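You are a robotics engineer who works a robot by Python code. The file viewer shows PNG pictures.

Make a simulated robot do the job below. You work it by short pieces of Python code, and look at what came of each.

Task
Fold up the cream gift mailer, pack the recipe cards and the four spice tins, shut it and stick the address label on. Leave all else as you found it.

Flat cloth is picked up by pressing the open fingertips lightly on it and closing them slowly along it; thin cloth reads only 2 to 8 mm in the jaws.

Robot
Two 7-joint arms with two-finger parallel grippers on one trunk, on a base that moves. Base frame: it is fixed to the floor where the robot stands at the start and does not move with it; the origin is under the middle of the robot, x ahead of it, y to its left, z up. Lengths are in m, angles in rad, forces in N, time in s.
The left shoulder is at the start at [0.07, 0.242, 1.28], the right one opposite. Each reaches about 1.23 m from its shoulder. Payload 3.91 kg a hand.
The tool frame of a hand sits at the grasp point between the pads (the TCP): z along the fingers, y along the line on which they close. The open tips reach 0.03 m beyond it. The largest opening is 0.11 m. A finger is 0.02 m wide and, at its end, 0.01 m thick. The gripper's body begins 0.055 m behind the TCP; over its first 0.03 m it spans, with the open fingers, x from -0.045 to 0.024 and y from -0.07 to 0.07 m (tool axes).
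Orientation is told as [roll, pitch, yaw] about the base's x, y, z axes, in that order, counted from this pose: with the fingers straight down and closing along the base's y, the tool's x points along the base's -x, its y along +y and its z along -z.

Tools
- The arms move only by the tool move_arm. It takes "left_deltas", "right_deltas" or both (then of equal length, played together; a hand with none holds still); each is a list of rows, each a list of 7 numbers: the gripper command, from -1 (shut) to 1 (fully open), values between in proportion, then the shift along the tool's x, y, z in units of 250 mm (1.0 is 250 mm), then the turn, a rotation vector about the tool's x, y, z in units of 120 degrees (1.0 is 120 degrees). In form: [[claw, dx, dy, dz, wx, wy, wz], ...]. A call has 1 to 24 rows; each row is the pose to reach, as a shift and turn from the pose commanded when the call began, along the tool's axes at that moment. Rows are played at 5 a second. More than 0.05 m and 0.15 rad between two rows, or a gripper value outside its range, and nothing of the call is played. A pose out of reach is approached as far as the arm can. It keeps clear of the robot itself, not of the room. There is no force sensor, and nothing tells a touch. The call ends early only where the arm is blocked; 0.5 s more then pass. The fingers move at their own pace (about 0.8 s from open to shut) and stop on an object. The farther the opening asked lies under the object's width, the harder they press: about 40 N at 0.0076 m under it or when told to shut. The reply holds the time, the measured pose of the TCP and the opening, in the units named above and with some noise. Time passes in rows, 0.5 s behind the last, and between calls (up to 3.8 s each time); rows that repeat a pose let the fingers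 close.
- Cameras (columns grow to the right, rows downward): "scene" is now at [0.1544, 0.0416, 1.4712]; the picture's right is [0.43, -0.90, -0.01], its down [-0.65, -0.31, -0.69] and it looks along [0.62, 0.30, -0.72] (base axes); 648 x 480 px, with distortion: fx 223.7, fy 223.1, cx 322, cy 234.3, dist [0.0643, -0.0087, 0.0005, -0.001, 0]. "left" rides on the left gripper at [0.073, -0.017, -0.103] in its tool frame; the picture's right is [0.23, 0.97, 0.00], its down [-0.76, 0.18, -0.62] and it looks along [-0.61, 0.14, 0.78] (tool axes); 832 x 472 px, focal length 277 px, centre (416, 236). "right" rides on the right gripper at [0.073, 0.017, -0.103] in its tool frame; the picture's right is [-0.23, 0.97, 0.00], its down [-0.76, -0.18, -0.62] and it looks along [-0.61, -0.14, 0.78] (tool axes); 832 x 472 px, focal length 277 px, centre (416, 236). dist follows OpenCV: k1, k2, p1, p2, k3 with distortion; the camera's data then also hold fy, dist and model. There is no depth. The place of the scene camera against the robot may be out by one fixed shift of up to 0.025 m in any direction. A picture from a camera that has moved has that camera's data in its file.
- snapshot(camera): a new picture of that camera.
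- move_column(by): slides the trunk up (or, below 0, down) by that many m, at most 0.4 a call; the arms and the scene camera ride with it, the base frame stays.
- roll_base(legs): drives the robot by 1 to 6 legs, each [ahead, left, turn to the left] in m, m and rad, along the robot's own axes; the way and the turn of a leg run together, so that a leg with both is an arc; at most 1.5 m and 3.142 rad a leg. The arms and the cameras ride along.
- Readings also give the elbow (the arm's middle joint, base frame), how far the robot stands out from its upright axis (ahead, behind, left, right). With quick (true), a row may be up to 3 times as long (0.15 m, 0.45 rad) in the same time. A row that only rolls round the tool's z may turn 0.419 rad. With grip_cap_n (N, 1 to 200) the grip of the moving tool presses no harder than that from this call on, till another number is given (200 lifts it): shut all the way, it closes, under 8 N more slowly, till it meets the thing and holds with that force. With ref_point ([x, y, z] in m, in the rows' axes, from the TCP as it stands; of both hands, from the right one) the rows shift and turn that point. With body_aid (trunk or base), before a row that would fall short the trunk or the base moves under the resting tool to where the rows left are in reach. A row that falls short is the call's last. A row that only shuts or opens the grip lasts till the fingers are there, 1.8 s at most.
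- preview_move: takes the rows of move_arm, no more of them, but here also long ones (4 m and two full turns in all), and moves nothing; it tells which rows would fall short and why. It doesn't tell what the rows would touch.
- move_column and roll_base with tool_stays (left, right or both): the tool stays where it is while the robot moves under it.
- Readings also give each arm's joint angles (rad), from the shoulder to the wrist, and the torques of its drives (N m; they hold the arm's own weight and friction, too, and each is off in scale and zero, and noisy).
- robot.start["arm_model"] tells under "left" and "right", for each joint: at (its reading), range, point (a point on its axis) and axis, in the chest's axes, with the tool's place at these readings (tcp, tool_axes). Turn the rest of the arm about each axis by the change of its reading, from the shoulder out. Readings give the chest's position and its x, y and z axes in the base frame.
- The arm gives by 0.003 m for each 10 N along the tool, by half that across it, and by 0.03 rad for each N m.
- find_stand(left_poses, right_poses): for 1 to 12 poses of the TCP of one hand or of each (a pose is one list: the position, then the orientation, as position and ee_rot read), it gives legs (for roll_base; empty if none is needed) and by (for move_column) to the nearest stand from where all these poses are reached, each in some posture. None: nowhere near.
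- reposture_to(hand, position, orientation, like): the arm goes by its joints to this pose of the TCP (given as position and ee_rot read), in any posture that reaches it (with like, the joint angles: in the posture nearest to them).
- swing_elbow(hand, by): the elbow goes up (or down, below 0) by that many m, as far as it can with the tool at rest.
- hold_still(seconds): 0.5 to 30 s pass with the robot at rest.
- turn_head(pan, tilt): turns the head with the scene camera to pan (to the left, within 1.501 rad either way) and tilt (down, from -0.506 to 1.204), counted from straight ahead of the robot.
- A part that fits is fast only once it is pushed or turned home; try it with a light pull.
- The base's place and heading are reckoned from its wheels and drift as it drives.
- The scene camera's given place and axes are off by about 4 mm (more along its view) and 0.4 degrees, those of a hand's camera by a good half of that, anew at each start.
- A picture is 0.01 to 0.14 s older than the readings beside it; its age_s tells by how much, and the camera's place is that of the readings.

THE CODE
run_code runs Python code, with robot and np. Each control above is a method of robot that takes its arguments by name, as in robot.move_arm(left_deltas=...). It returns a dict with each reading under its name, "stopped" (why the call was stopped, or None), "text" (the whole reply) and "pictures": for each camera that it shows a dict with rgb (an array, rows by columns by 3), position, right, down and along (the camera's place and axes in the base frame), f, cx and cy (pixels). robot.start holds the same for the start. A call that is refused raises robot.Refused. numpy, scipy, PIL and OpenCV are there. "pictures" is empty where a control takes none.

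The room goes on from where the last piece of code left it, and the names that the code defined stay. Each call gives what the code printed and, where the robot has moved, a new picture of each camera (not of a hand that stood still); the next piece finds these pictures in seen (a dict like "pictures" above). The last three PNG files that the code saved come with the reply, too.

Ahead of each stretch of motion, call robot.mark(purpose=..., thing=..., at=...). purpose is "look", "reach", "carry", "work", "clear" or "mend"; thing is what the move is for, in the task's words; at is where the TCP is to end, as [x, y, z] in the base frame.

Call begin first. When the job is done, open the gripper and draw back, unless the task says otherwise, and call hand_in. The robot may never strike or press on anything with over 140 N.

Request:
begin()

```text
The code runs in /workdir/runs/start0.
clock: 0.0
left_position: [0.5825, 0.4566, 1.0225]
left_ee_rot: [0.002, 0.001, 0.0]
left_grip_width: 0.1099
left_joint angles: [2.089, -0.412, 2.271, 2.182, 1.41, 0.932, 1.592]
left_joint torques: [42.54, 2.34, -19.77, -0.6, 0.5, 0.36, -0.31]
left_elbow: [0.5221, 0.0532, 1.5106]
right_position: [0.7345, -0.0473, 1.0404]
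right_ee_rot: [0.0, 0.001, 0.0]
right_grip_width: 0.11
right_joint angles: [1.014, 0.443, -0.942, 1.855, 1.138, -2.019, 1.147]
right_joint torques: [46.66, 2.7, 16.26, 6.82, 0.01, -0.23, -0.19]
right_elbow: [0.5076, -0.4479, 1.0363]
trunk travel left (down, up): [-0.725, 0.215]
robot x, y, heading: [-0.0025, 0.001, 0.0]
stands out: [0.797, 0.27, 0.525, 0.541]
chest position: [0.014, -0.0004, 1.2793]
chest axes: [[0.9999, 0.0, -0.0101], [0.0, 1.0, 0.0008], [0.0101, -0.0008, 0.9999]]
head pan, tilt: [0.445, 0.796]
at 0 s; pictures: scene, right, left
```

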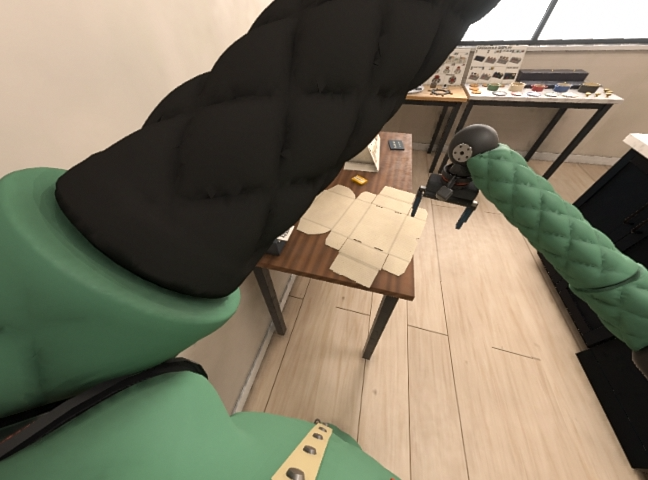

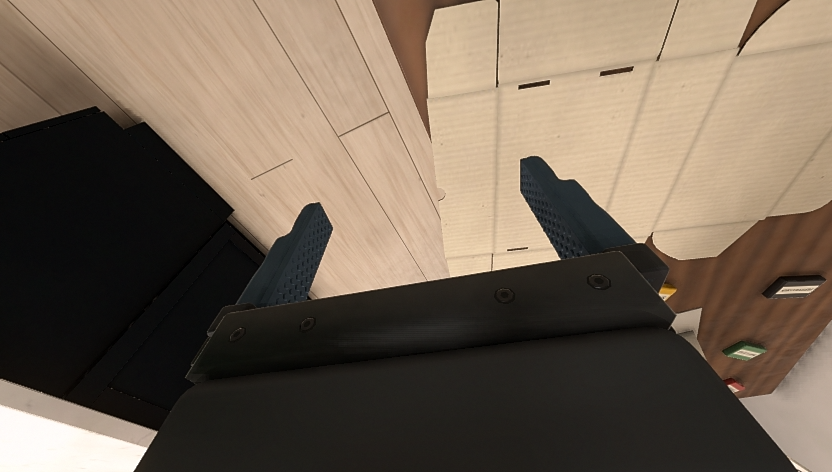

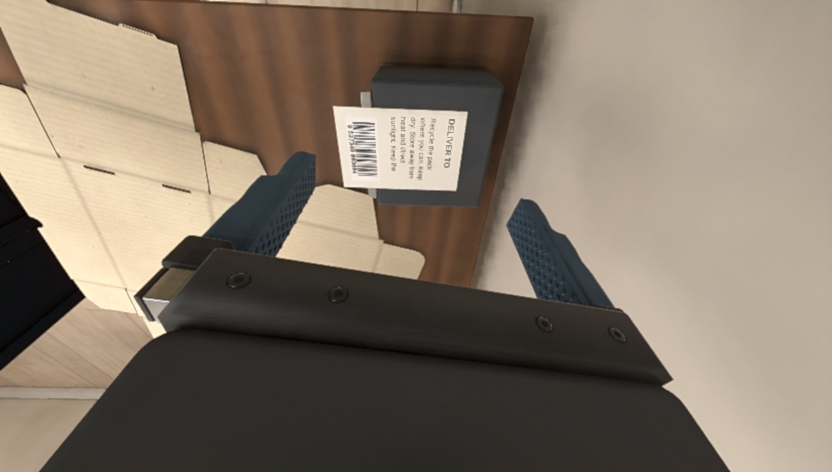

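```python
import cv2, json, os
from PIL import Image
print(robot.start.keys())
for k,v in robot.start.items():
    if k not in ('pictures','text'): print(k, v)
P=robot.start['pictures']
for c,p in P.items():
    print(c,{k:v for k,v in p.items() if k!='rgb'})
def save(img,name,s=1,crop=None):
    if crop is not None:
        x0,y0,x1,y1=crop; img=img[y0:y1,x0:x1]
    im=cv2.resize(img,None,fx=s,fy=s,interpolation=cv2.INTER_CUBIC)
    Image.fromarray(im).save(name)
save(P['scene']['rgb'],'a.png',5,(240,110,480,320))
save(P['right']['rgb'],'b.png',2)
save(P['left']['rgb'],'c.png',2)
print([m for m in dir(robot) if not m.startswith('_')])
```

```text
dict_keys(['stopped', 'text', 'clock', 'left_position', 'left_ee_rot', 'left_grip_width', 'left_joint angles', 'left_joint torques', 'left_elbow', 'right_position', 'right_ee_rot', 'right_grip_width', 'right_joint angles', 'right_joint torques', 'right_elbow', 'trunk travel left (down, up)', 'robot x, y, heading', 'stands out', 'chest position', 'chest axes', 'head pan, tilt', 'pictures', 'arm_model'])
stopped None
clock 0.0
left_position [0.5825, 0.4566, 1.0225]
left_ee_rot [0.002, 0.001, 0.0]
left_grip_width 0.1099
left_joint angles [2.089, -0.412, 2.271, 2.182, 1.41, 0.932, 1.592]
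left_joint torques [42.54, 2.34, -19.77, -0.6, 0.5, 0.36, -0.31]
left_elbow [0.5221, 0.0532, 1.5106]
right_position [0.7345, -0.0473, 1.0404]
right_ee_rot [0.0, 0.001, 0.0]
right_grip_width 0.11
right_joint angles [1.014, 0.443, -0.942, 1.855, 1.138, -2.019, 1.147]
right_joint torques [46.66, 2.7, 16.26, 6.82, 0.01, -0.23, -0.19]
right_elbow [0.5076, -0.4479, 1.0363]
trunk travel left (down, up) [-0.725, 0.215]
robot x, y, heading [-0.0025, 0.001, 0.0]
stands out [0.797, 0.27, 0.525, 0.541]
chest position [0.014, -0.0004, 1.2793]
chest axes [[0.9999, 0.0, -0.0101], [0.0, 1.0, 0.0008], [0.0101, -0.0008, 0.9999]]
head pan, tilt [0.445, 0.796]
arm_model {'left': {'at': [2.08864, -0.41103, 2.27155, 2.18219, 1.41092, 0.9327, 1.59087], 'range': [[-1.15192, 2.96706], [-0.40143, 2.56563], [-2.56563, 2.56563], [0.03491, 2.51327], [-2.86234, 2.86234], [-2.00713, 2.00713], [-3.00197, 3.00197]], 'point': [[0.0571, 0.1569, 0.0012], [0.0571, 0.2435, 0.0011], [0.1855, 0.1788, 0.0761], [0.5072, 0.0537, 0.236], [0.5482, 0.1847, 0.1463], [0.5575, 0.4571, -0.0559], [0.5586, 0.4571, -0.1109]], 'axis': [[0.0, -1.0, 0.0008], [-0.5037, 0.0007, 0.8639], [-0.7919, 0.3992, -0.4621], [-0.1625, 0.5917, 0.7896], [-0.0275, -0.8027, 0.5958], [-0.9996, 0.0201, -0.019], [-0.019, 0.0006, 0.9998]], 'slides': [False, False, False, False, False, False, False], 'tcp': [0.5611, 0.457, -0.2459], 'tool_axes': [[-0.9998, 0.0, -0.019], [0.0, 1.0, -0.0006], [0.019, -0.0006, -0.9998]]}, 'right': {'at': [1.01386, 0.44384, -0.94213, 1.85528, 1.13761, -2.01917, 1.14738], 'range': [[-1.15192, 2.96706], [-0.40143, 2.56563], [-2.56563, 2.56563], [0.03491, 2.51327], [-2.86234, 2.86234], [-2.00713, 2.00713], [-3.00197, 3.00197]], 'point': [[0.0571, -0.1548, 0.0015], [0.0571, -0.2415, 0.0015], [0.1822, -0.3112, -0.0746], [0.4966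, -0.4468, -0.2403], [0.5881, -0.3232, -0.1834], [0.7109, -0.0442, -0.0341], [0.712, -0.0442, -0.0891]], 'axis': [[0.0, -1.0, 0.0008], [-0.52, -0.0007, -0.8542], [0.7714, -0.4298, -0.4693], [0.2049, -0.5304, 0.8226], [0.3617, 0.822, 0.4399], [0.9115, -0.4109, 0.0183], [0.0196, -0.001, -0.9998]], 'slides': [False, False, False, False, False, False, False], 'tcp': [0.7146, -0.0443, -0.2241], 'tool_axes': [[-0.9998, 0.0, -0.0196], [0.0001, 1.0, -0.001], [0.0196, -0.001, -0.9998]]}}
scene {'position': array([0.1544, 0.0416, 1.4712]), 'right': array([ 0.4309, -0.9024, -0.0051]), 'down': array([-0.6516, -0.3073, -0.6935]), 'along': array([ 0.6243,  0.3022, -0.7204]), 'f': 223.7, 'cx': 322.0, 'cy': 234.3, 'fy': 223.1, 'dist': array([ 0.0643, -0.0087,  0.0005, -0.001 ,  0.    ]), 'model': 'radial', 'age_s': 0.117}
right {'position': array([ 0.6634, -0.0292,  1.1417]), 'right': array([0.2277, 0.9737, 0.0013]), 'down': array([ 0.7618, -0.1789,  0.6226]), 'along': array([ 0.6065, -0.1408, -0.7825]), 'f': 277.2, 'cx': 416.0, 'cy': 236.0, 'age_s': 0.092}
left {'position': array([0.508 , 0.4375, 1.1264]), 'right': array([-0.2271,  0.9738,  0.0024]), 'down': array([0.7629, 0.1764, 0.6219]), 'along': array([ 0.6052,  0.1432, -0.7831]), 'f': 277.2, 'cx': 416.0, 'cy': 236.0, 'age_s': 0.1}
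['Refused', 'start']
at 0 s; pictures: a.png, b.png, c.png
```

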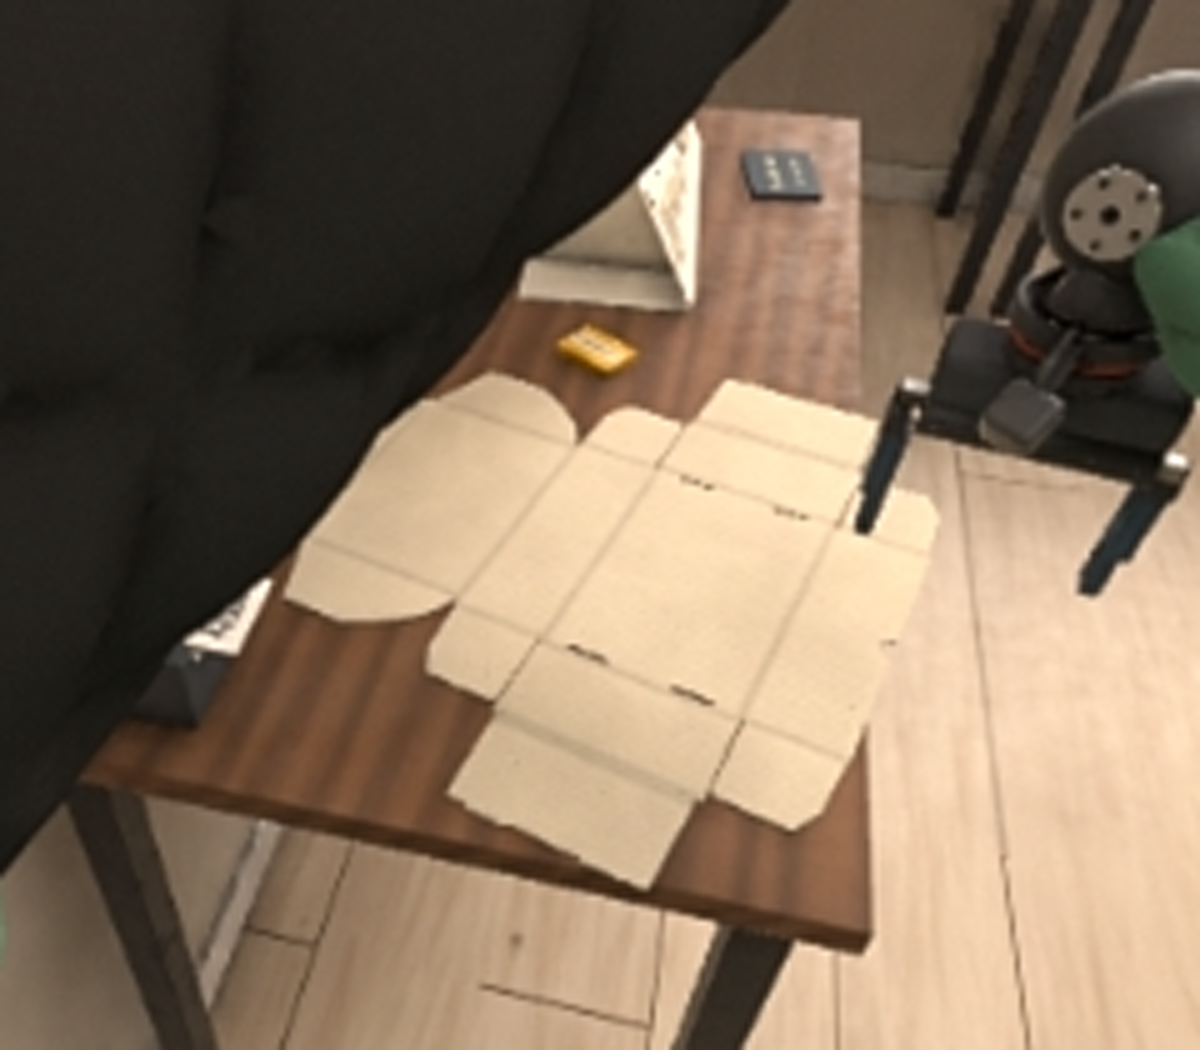

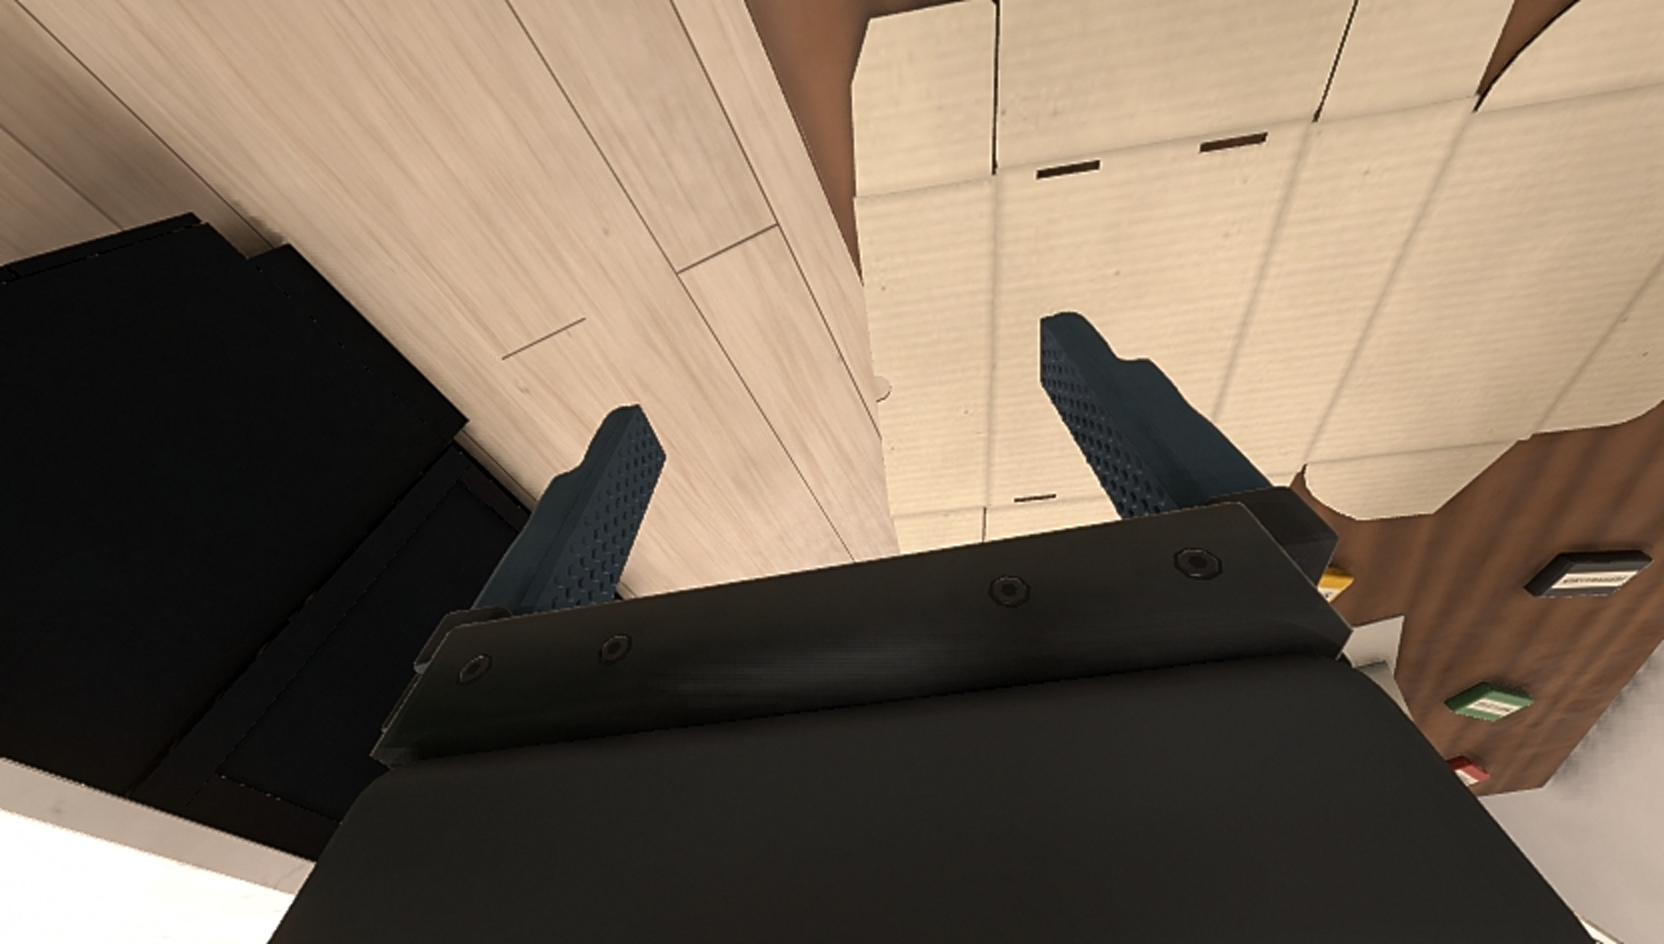

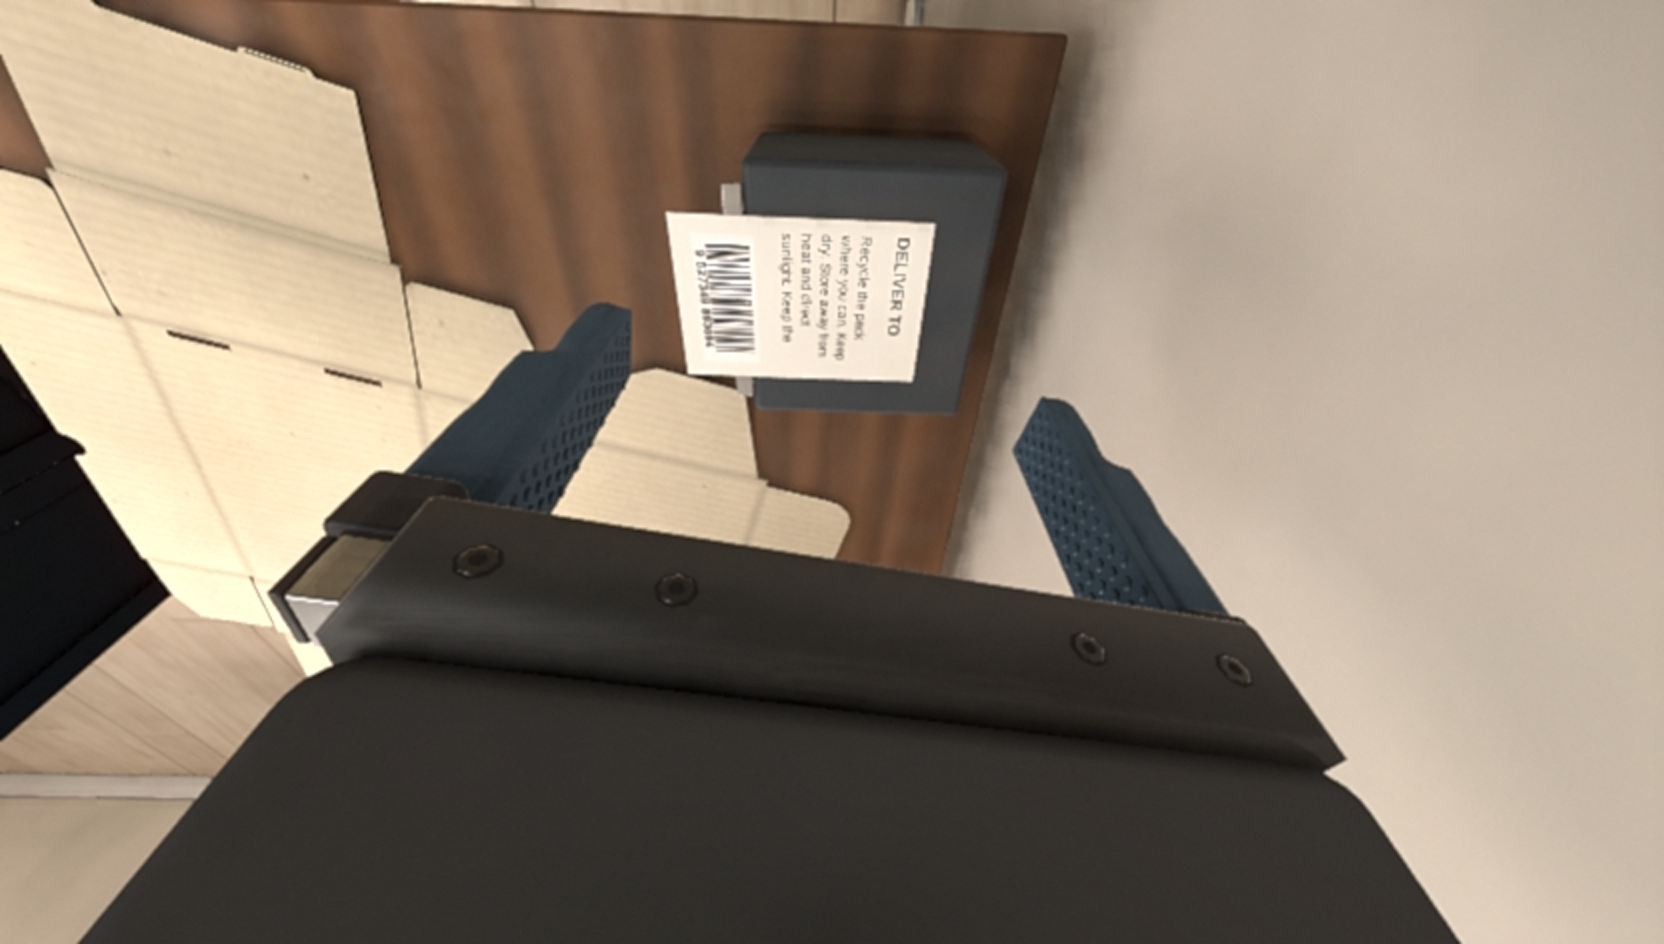

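```python
from scipy.spatial.transform import Rotation as Rot
def ray(p,u,v):
    fx=p['f']; fy=p.get('fy',fx)
    if 'dist' in p and p['dist'] is not None:
        K=np.array([[fx,0,p['cx']],[0,fy,p['cy']],[0,0,1]])
        xy=cv2.undistortPointsIter(np.array([[[u,v]]],float),K,np.array(p['dist']),None,None,(3,100,1e-9))[0,0]
    else: xy=np.array([(u-p['cx'])/fx,(v-p['cy'])/fy])
    d=np.array(p['along'])+xy[0]*np.array(p['right'])+xy[1]*np.array(p['down'])
    return np.array(p['position']),d/np.linalg.norm(d)
def onz(p,u,v,z):
    o,d=ray(p,u,v); return o+d*(z-o[2])/d[2]
def proj(p,X):
    X=np.asarray(X,float); D=X-np.array(p['position'])
    z=D@np.array(p['along']); x=D@np.array(p['right'])/z; y=D@np.array(p['down'])/z
    if 'dist' in p and p['dist'] is not None:
        k1,k2,p1,p2,k3=p['dist']; r2=x*x+y*y; r=1+k1*r2+k2*r2*r2+k3*r2**3
        x,y=x*r+2*p1*x*y+p2*(r2+2*x*x), y*r+p1*(r2+2*y*y)+2*p2*x*y
        bad=r2>5
    else: bad=np.zeros_like(z,bool)
    u=p['cx']+p['f']*x; v=p['cy']+p.get('fy',p['f'])*y
    bad=bad|(z<=0.005)
    return np.stack([np.where(bad,-1e4,u),np.where(bad,-1e4,v)],-1)
def tri(obs):
    A=np.zeros((3,3));b=np.zeros(3);R=[]
    for p,u,v in obs:
        o,d=ray(p,u,v);M=np.eye(3)-np.outer(d,d);A+=M;b+=M@o;R.append((o,M))
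    X=np.linalg.solve(A,b)
    return X,[float(np.linalg.norm(M@(X-o))) for o,M in R]
S,Rr,Lf=P['scene'],P['right'],P['left']
# slot ends near side
print(tri([(Rr,1038/2,174/2),(Lf,168/2,333/2)]))
print(tri([(Rr,1099/2,165/2),(Lf,229/2,347/2)]))
print(tri([(Rr,1201/2,150/2),(Lf,325/2,372/2)]))
print(tri([(Rr,1266/2,138/2),(Lf,381/2,384/2)]))
print(tri([(Rr,1316/2,120/2),(Lf,419/2,387/2)]))
print(tri([(Rr,995/2,174/2),(Lf,119/2,315/2)]))
print(tri([(Rr,1068/2,170/2),(Lf,198/2,340/2),(S,240+692/5,110+695/5)]))
print(tri([(Rr,1233/2,144/2),(Lf,353/2,378/2),(S,240+587/5,110+654/5)]))
```

```text
(array([0.74790112, 0.06723091, 0.79972947]), [0.0017808646659737064, 0.0017808646659736563])
(array([0.75075442, 0.09972168, 0.79927755]), [0.0021396212925661635, 0.002139621292566105])
(array([0.75634401, 0.15315704, 0.79897984]), [0.0017005912033297827, 0.0017005912033296738])
(array([0.7583325 , 0.18621602, 0.79843998]), [0.0018046724199409878, 0.0018046724199411277])
(array([0.75554555, 0.21010207, 0.79790433]), [0.001873690600040993, 0.0018736906000411302])
(array([0.74189846, 0.04392735, 0.79973086]), [0.002384716303388197, 0.00238471630338814])
(array([0.74954358, 0.08593481, 0.80349555]), [0.003200319837768471, 0.004377300876721984, 0.005318665591301064])
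(array([0.75731322, 0.17248656, 0.80203239]), [0.003641860454558922, 0.003974911286874127, 0.005821611465747493])
at 0 s; pictures: none, as the robot has not moved
```

```python
def ortho(p,z,x0,x1,y0,y1,res=0.001,grid=0.05,T=None):
    # image: up=+x, left=+y (in frame T if given: (origin xy, yaw))
    xs=np.arange(x1,x0,-res); ys=np.arange(y1,y0,-res)
    X,Y=np.meshgrid(xs,ys,indexing='ij')
    if T is not None:
        c,s=np.cos(T[2]),np.sin(T[2]); Xw=T[0]+c*X-s*Y; Yw=T[1]+s*X+c*Y
    else: Xw,Yw=X,Y
    uv=proj(p,np.stack([Xw,Yw,np.full_like(X,z)],-1)).astype(np.float32)
    im=cv2.remap(p['rgb'],uv[...,0],uv[...,1],cv2.INTER_CUBIC)
    im=np.ascontiguousarray(im)
    if grid:
        ov=im.copy()
        for gx in np.arange(np.ceil(x0/grid)*grid,x1,grid):
            r=int(round((x1-gx)/res)); cv2.line(ov,(0,r),(im.shape[1],r),(0,160,255),1); cv2.putText(im,'%.2f'%gx,(2,r-2),0,0.4,(255,0,0),1);cv2.putText(ov,'%.2f'%gx,(2,r-2),0,0.4,(255,0,0),1)
        for gy in np.arange(np.ceil(y0/grid)*grid,y1,grid):
            c_=int(round((y1-gy)/res)); cv2.line(ov,(c_,0),(c_,im.shape[0]),(0,160,255),1); cv2.putText(im,'%.2f'%gy,(c_+2,12),0,0.4,(255,0,0),1);cv2.putText(ov,'%.2f'%gy,(c_+2,12),0,0.4,(255,0,0),1)
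        im=cv2.addWeighted(im,0.65,ov,0.35,0)
    return im
save(ortho(S,0.80,0.4,2.0,-0.3,1.1,0.0015,0.1),'a.png')
save(ortho(Rr,0.80,0.5,1.6,-0.15,0.95,0.001,0.1),'b.png')
save(ortho(Lf,0.80,0.4,1.3,-0.2,0.8,0.001,0.1),'c.png')
```

```text
at 0 s; pictures: a.png, b.png, c.png
```

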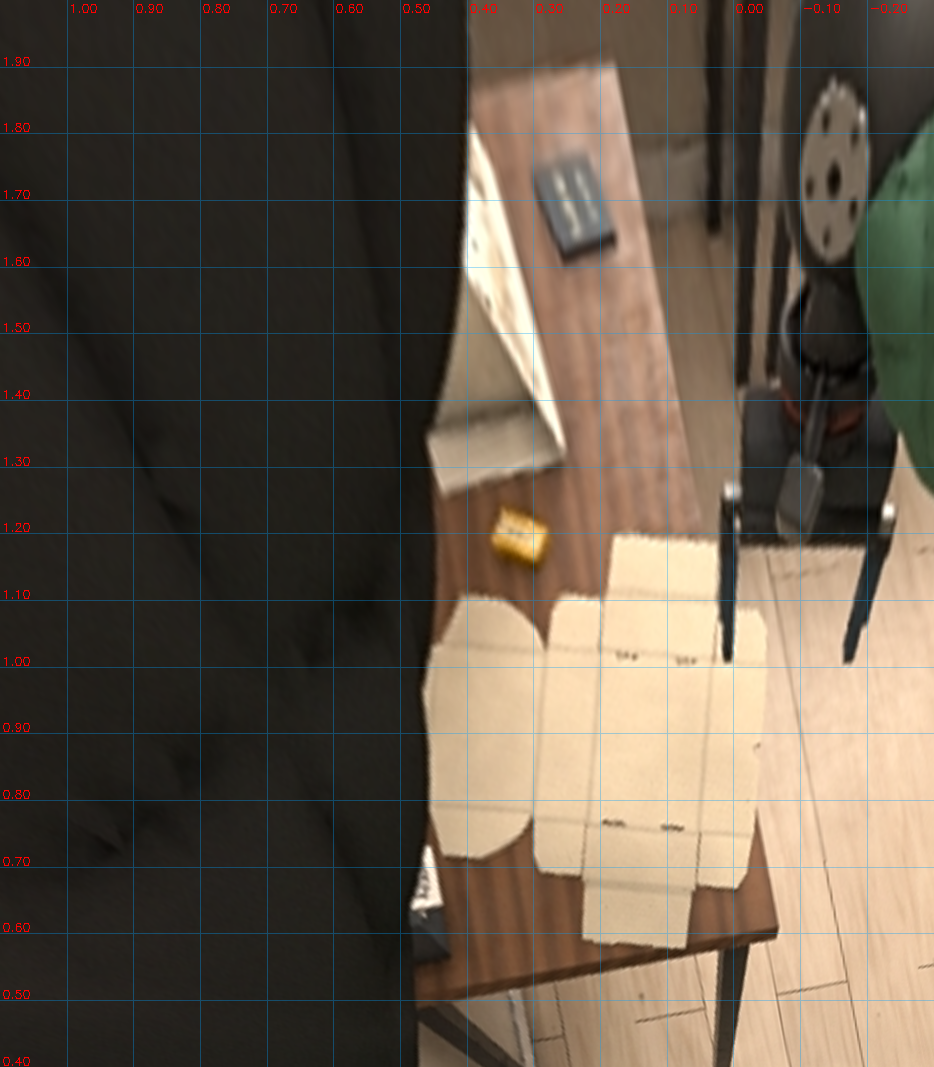

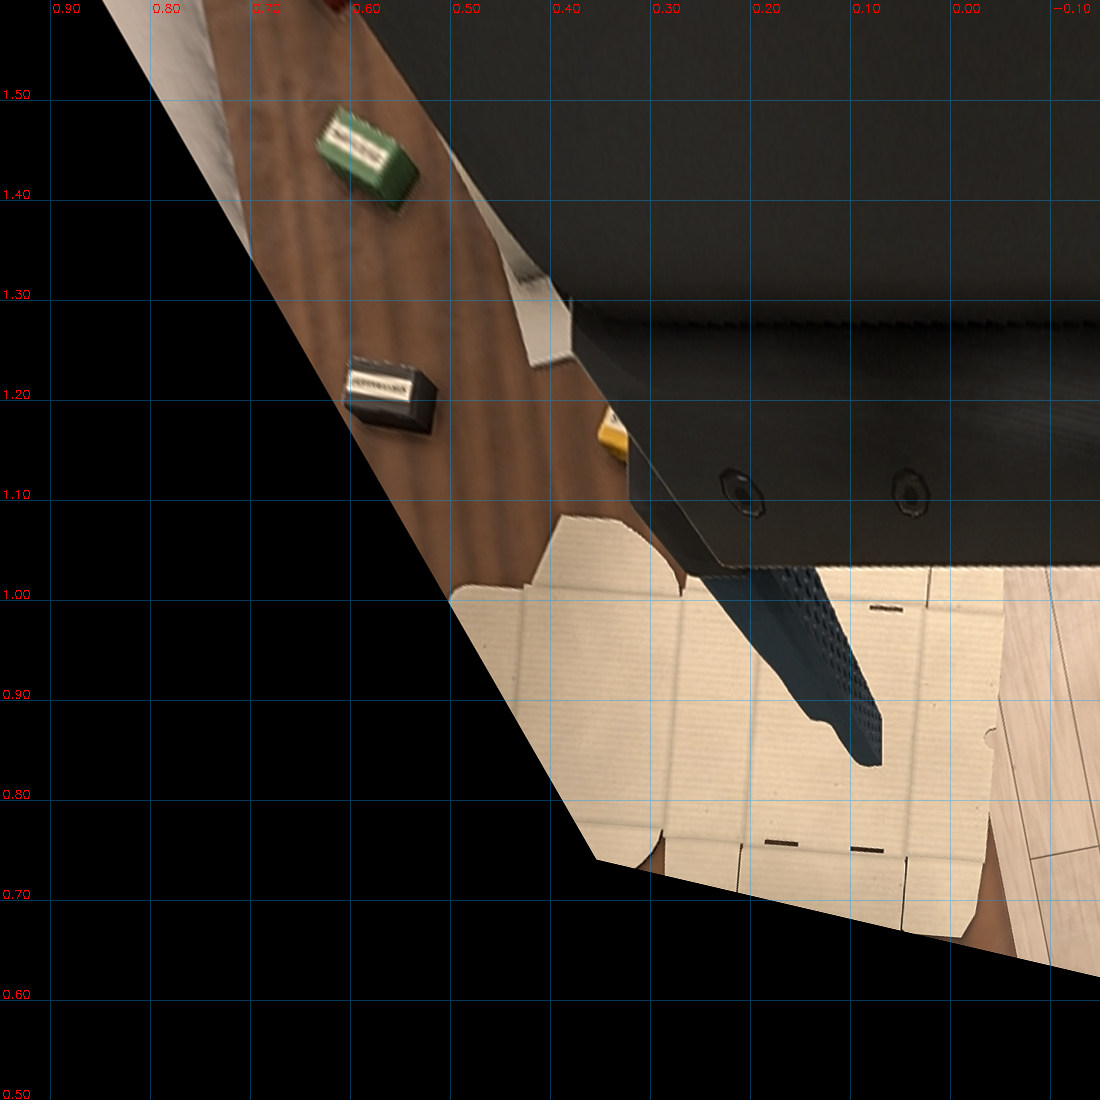

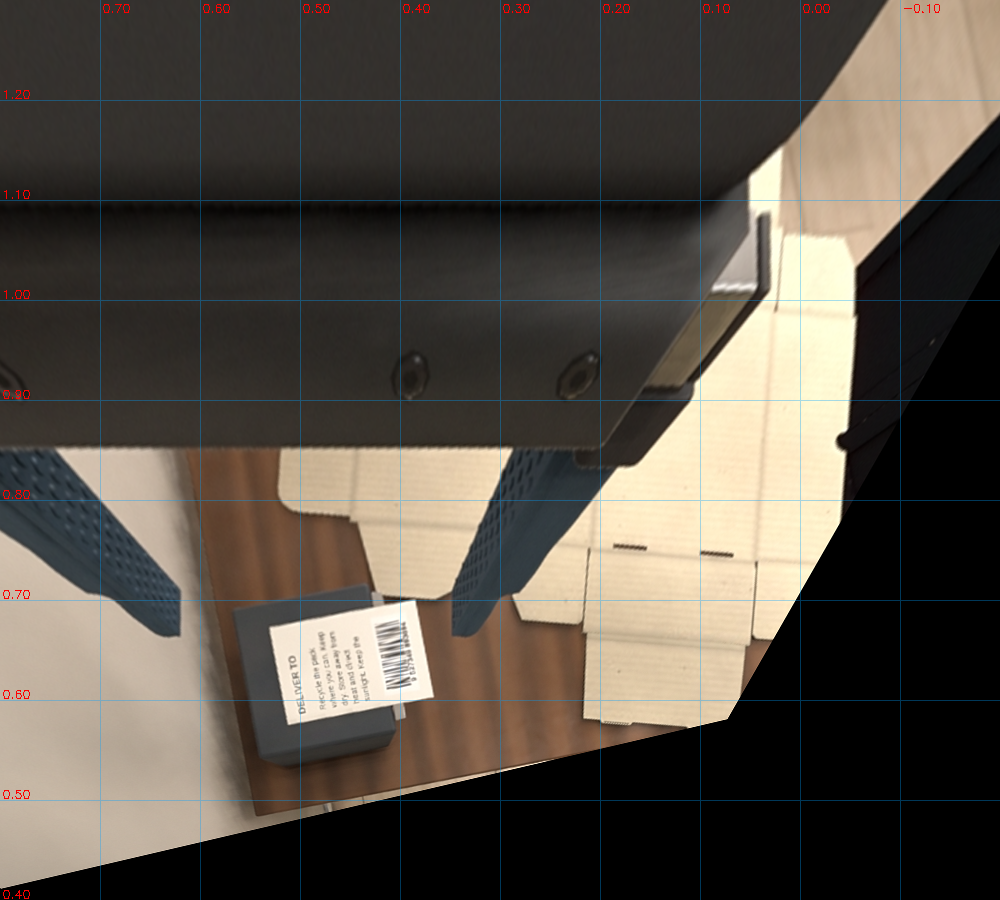

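```python
save(ortho(S,0.0,-0.3,3.0,-2.0,1.0,0.003,0.2),'a.png')
save(ortho(Rr,0.0,0.0,3.0,-2.0,1.0,0.003,0.2),'b.png')
save(S['rgb'],'c.png',2.5)
```

```text
at 0 s; pictures: a.png, b.png, c.png
```

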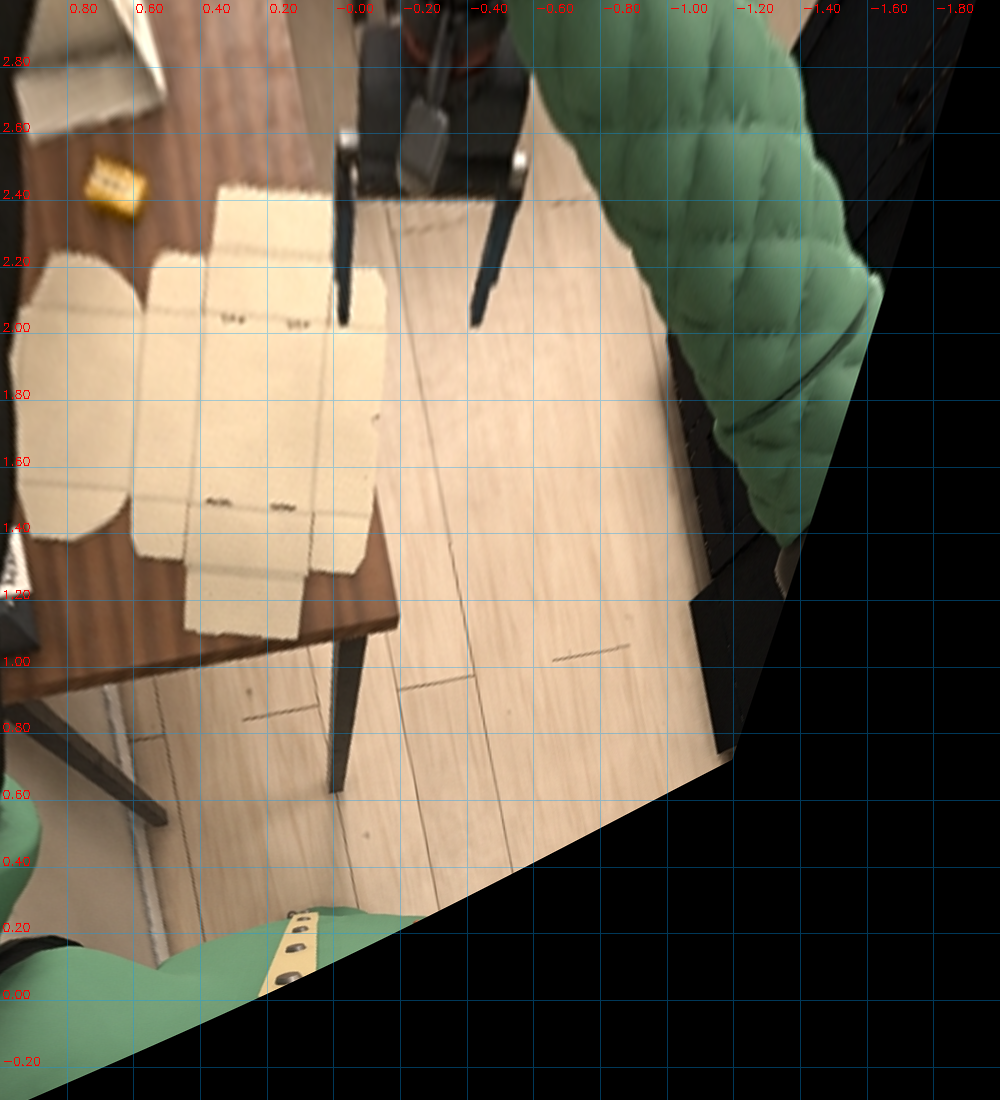

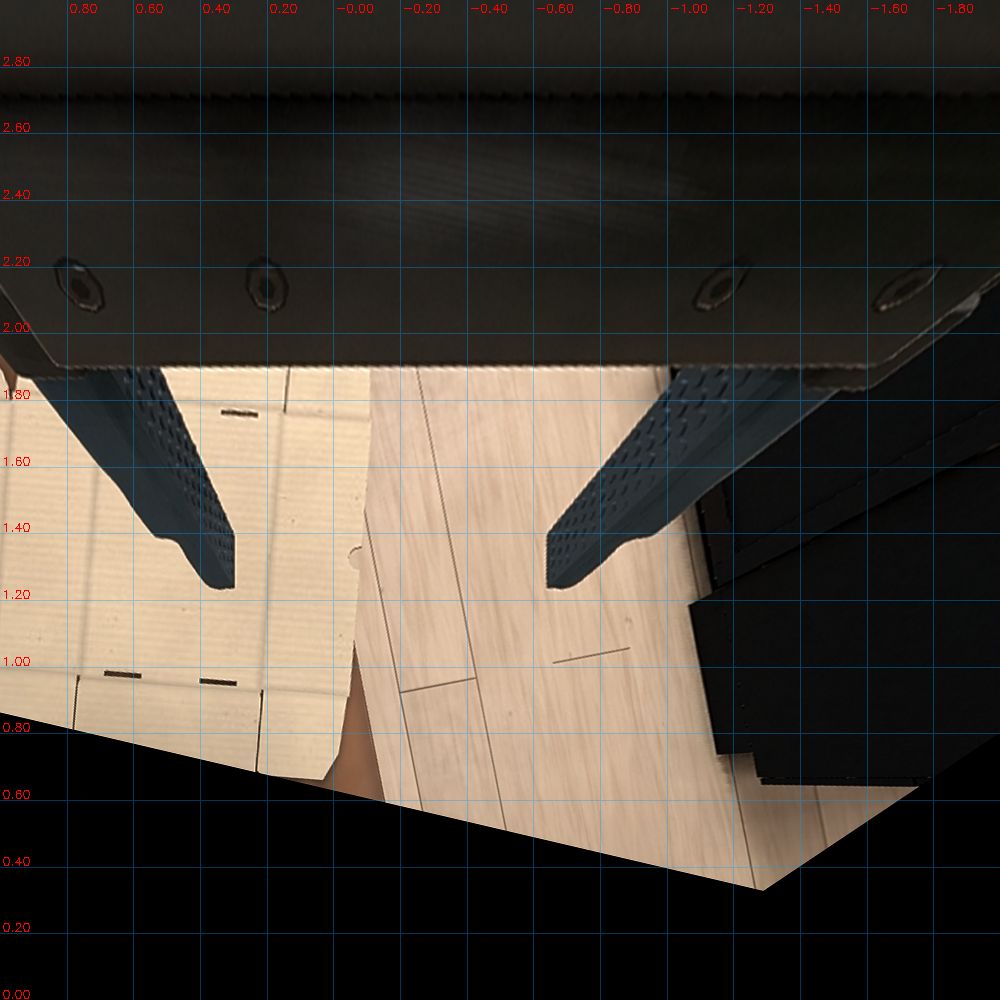

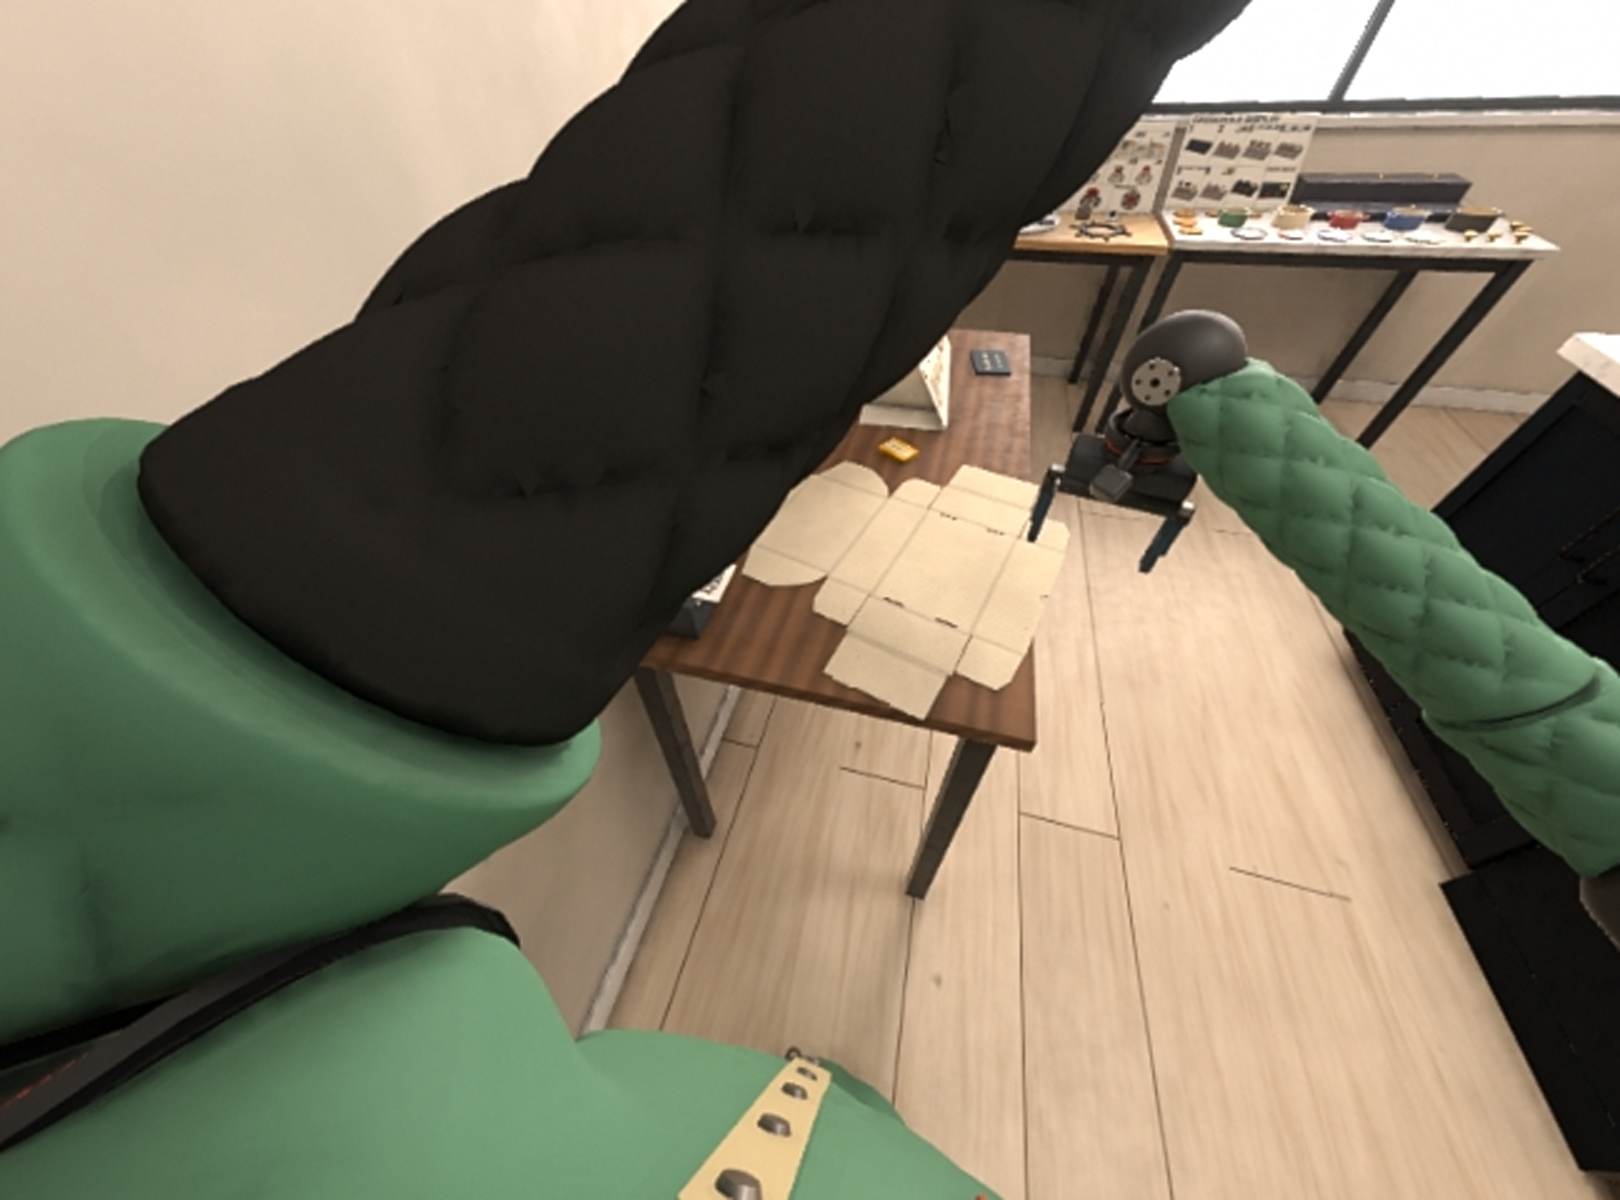

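```python
import time
R0=np.diag([-1.,1,-1])
def rpy2R(e): return Rot.from_euler('xyz',e).as_matrix()@R0
def R2rpy(R): return Rot.from_matrix(R@R0).as_euler('xyz')
ST={'last':robot.start}
LOG=[]
def show(r,keys=('clock','stopped','left_position','left_ee_rot','left_grip_width','right_position','right_ee_rot','right_grip_width','robot x, y, heading')):
    print(' | '.join('%s %s'%(k,r.get(k)) for k in keys))
def upd(r):
    ST['last']=r; LOG.append({k:v for k,v in r.items() if k!='pictures'}); return r
PICS={'start':P}
T0=np.array([0.607,-0.074]); TA=np.radians(11.3)
th=TA+np.pi/2
tgt=T0+0.33*np.array([np.cos(TA),np.sin(TA)])-0.62*np.array([-np.sin(TA),np.cos(TA)])
def arc_leg(cur,goal):
    d=np.array(goal[:2])-np.array(cur[:2]); c,s=np.cos(cur[2]),np.sin(cur[2])
    d=np.array([c*d[0]+s*d[1],-s*d[0]+c*d[1]]); t=goal[2]-cur[2]
    if abs(t)<1e-4: return [float(d[0]),float(d[1]),float(t)]
    a,b=np.sin(t)/t,(1-np.cos(t))/t
    v=np.linalg.solve([[a,-b],[b,a]],d); return [float(v[0]),float(v[1]),float(t)]
leg=np.array(arc_leg([0,0,0],[*tgt,th])); print(tgt,th,leg)
robot.mark(purpose='look',thing='cream gift mailer',at=[0.7345,-0.0473,1.04])
r=upd(robot.turn_head(pan=0.0,tilt=0.72))
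robot.mark(purpose='reach',thing='cream gift mailer',at=[0.85,-0.04,1.04])
r=upd(robot.roll_base(legs=[list(leg*0.4)]))
print(r['text'])
```

```text
[ 1.05208945 -0.61731886] 1.7680185322702557 [ 0.21688342 -1.37751569  1.76801853]
clock: 6.5
left_position: [0.4225, 0.2407, 1.0212]
left_ee_rot: [0.0, 0.003, 0.688]
left_grip_width: 0.1099
left_joint angles: [2.234, -0.272, 2.442, 2.182, 1.274, 0.728, 1.656]
left_joint torques: [41.66, 0.81, -16.59, -2.76, 0.5, 0.23, -0.41]
left_elbow: [0.5753, -0.0721, 1.5821]
right_position: [0.861, -0.0489, 1.0402]
right_ee_rot: [0.002, 0.002, 0.689]
right_grip_width: 0.11
right_joint angles: [1.012, 0.445, -0.942, 1.855, 1.138, -2.018, 1.147]
right_joint torques: [46.11, 2.39, 17.28, 5.41, 0.09, 0.03, -0.39]
right_elbow: [0.9374, -0.5055, 1.0352]
trunk travel left (down, up): [-0.726, 0.214]
robot x, y, heading: [0.2633, -0.4831, 0.689]
stands out: [0.798, 0.27, 0.525, 0.541]
chest position: [0.2722, -0.4737, 1.2799]
chest axes: [[0.7716, 0.6361, -0.01], [-0.6361, 0.7716, 0.0008], [0.0082, 0.0057, 0.9999]]
head pan, tilt: [0.0, 0.721]
at 6 s; pictures: scene, right, left
```

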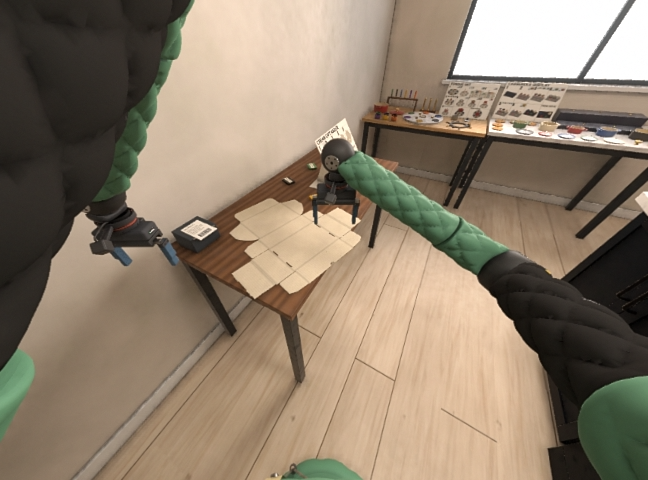

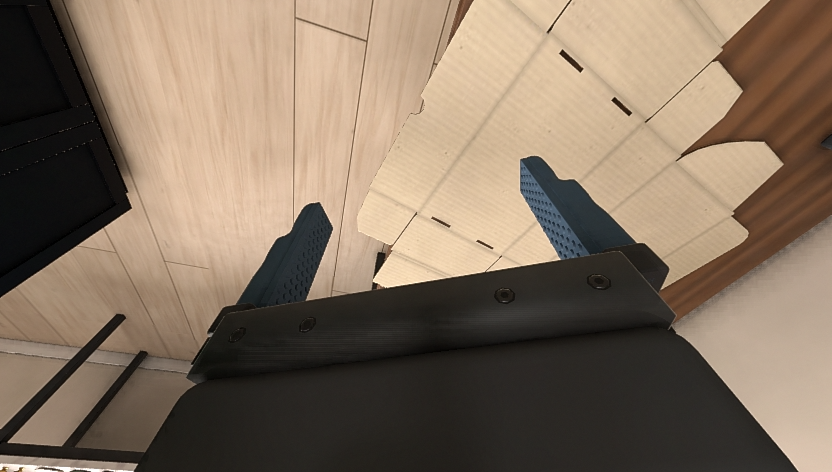

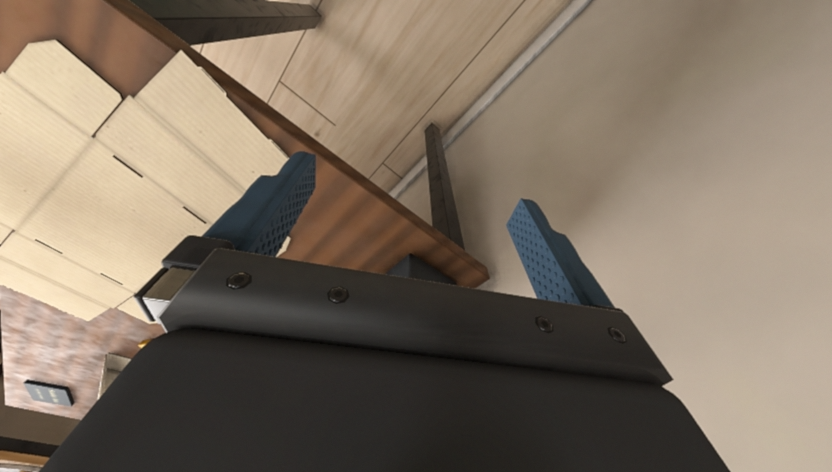

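```python
PICS['mid']=dict(seen)
cur=ST['last']['robot x, y, heading']
leg=arc_leg(cur,[*tgt,th]); print(leg)
robot.mark(purpose='reach',thing='cream gift mailer',at=[0.955,0.11,1.04])
r=upd(robot.roll_base(legs=[leg]))
print(r['text'])
```

```text
[0.14526352191759223, -0.8276513882714324, 1.079018532270256]
clock: 11.6
left_position: [0.5125, -0.1274, 1.0218]
left_ee_rot: [0.001, 0.002, 1.748]
left_grip_width: 0.1099
left_joint angles: [2.234, -0.272, 2.442, 2.182, 1.276, 0.726, 1.656]
left_joint torques: [40.94, 1.13, -14.88, -2.17, 0.4, 0.24, -0.3]
left_elbow: [0.8536, -0.1443, 1.5823]
right_position: [0.9786, 0.112, 1.0398]
right_ee_rot: [0.0, 0.001, 1.748]
right_grip_width: 0.11
right_joint angles: [1.012, 0.445, -0.941, 1.855, 1.138, -2.018, 1.147]
right_joint torques: [45.76, 3.64, 18.6, 6.19, 0.18, -0.16, -0.41]
right_elbow: [1.4142, -0.0393, 1.0344]
trunk travel left (down, up): [-0.726, 0.214]
robot x, y, heading: [1.0627, -0.6194, 1.743]
stands out: [0.797, 0.27, 0.526, 0.541]
chest position: [1.0597, -0.6065, 1.279]
chest axes: [[-0.1753, 0.9845, -0.0097], [-0.9845, -0.1753, 0.0], [-0.0017, 0.0096, 1.0]]
head pan, tilt: [0.0, 0.721]
cut short: leg 1
at 12 s; pictures: scene, right, left
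```

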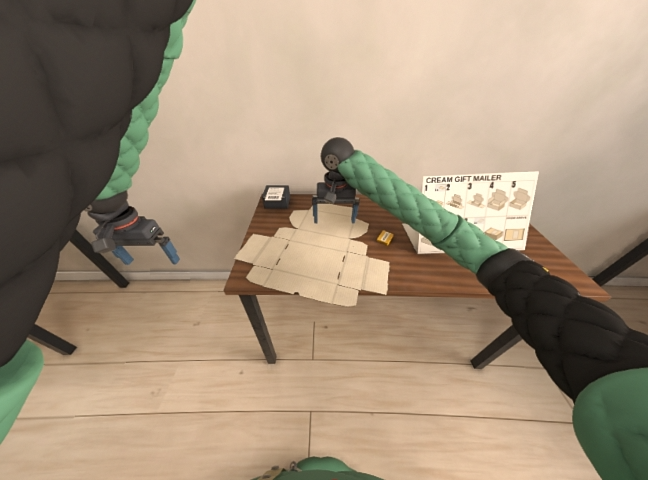

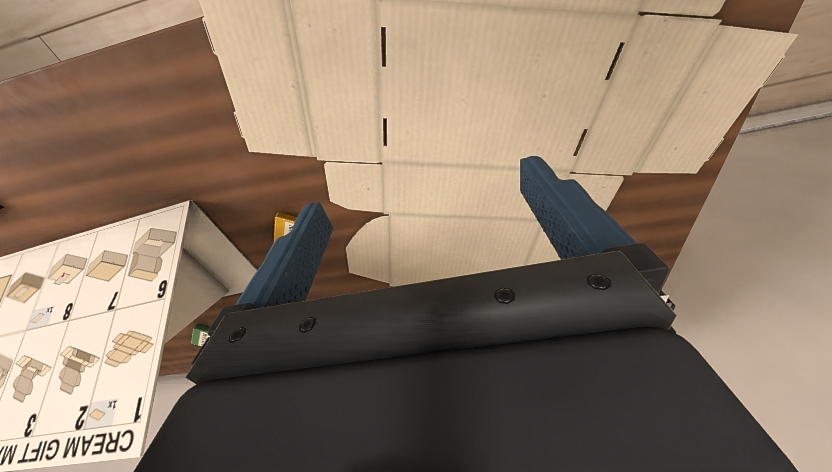

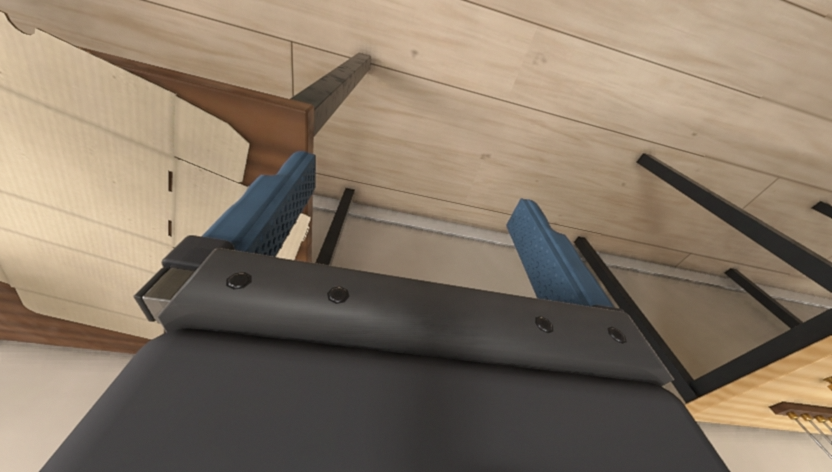

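```python
print(r['stopped'])
PICS['front']=dict(seen)
im=seen['right']['rgb']
src=np.float32([[140,458],[-200,500],[-200,300],[191,201]])
save(im[::-1,::-1].copy(),'a.png',5,(620,0,832,290))
sn=[robot.snapshot(camera='scene')['pictures']['scene'] for i in range(8)]
avg=np.mean([s['rgb'].astype(float) for s in sn],0).astype(np.uint8)
save(avg,'b.png',10,(405,165,550,265))
save(avg,'c.png',6,(215,170,425,315))
```

```text
None
at 12 s; pictures: a.png, b.png, c.png
```

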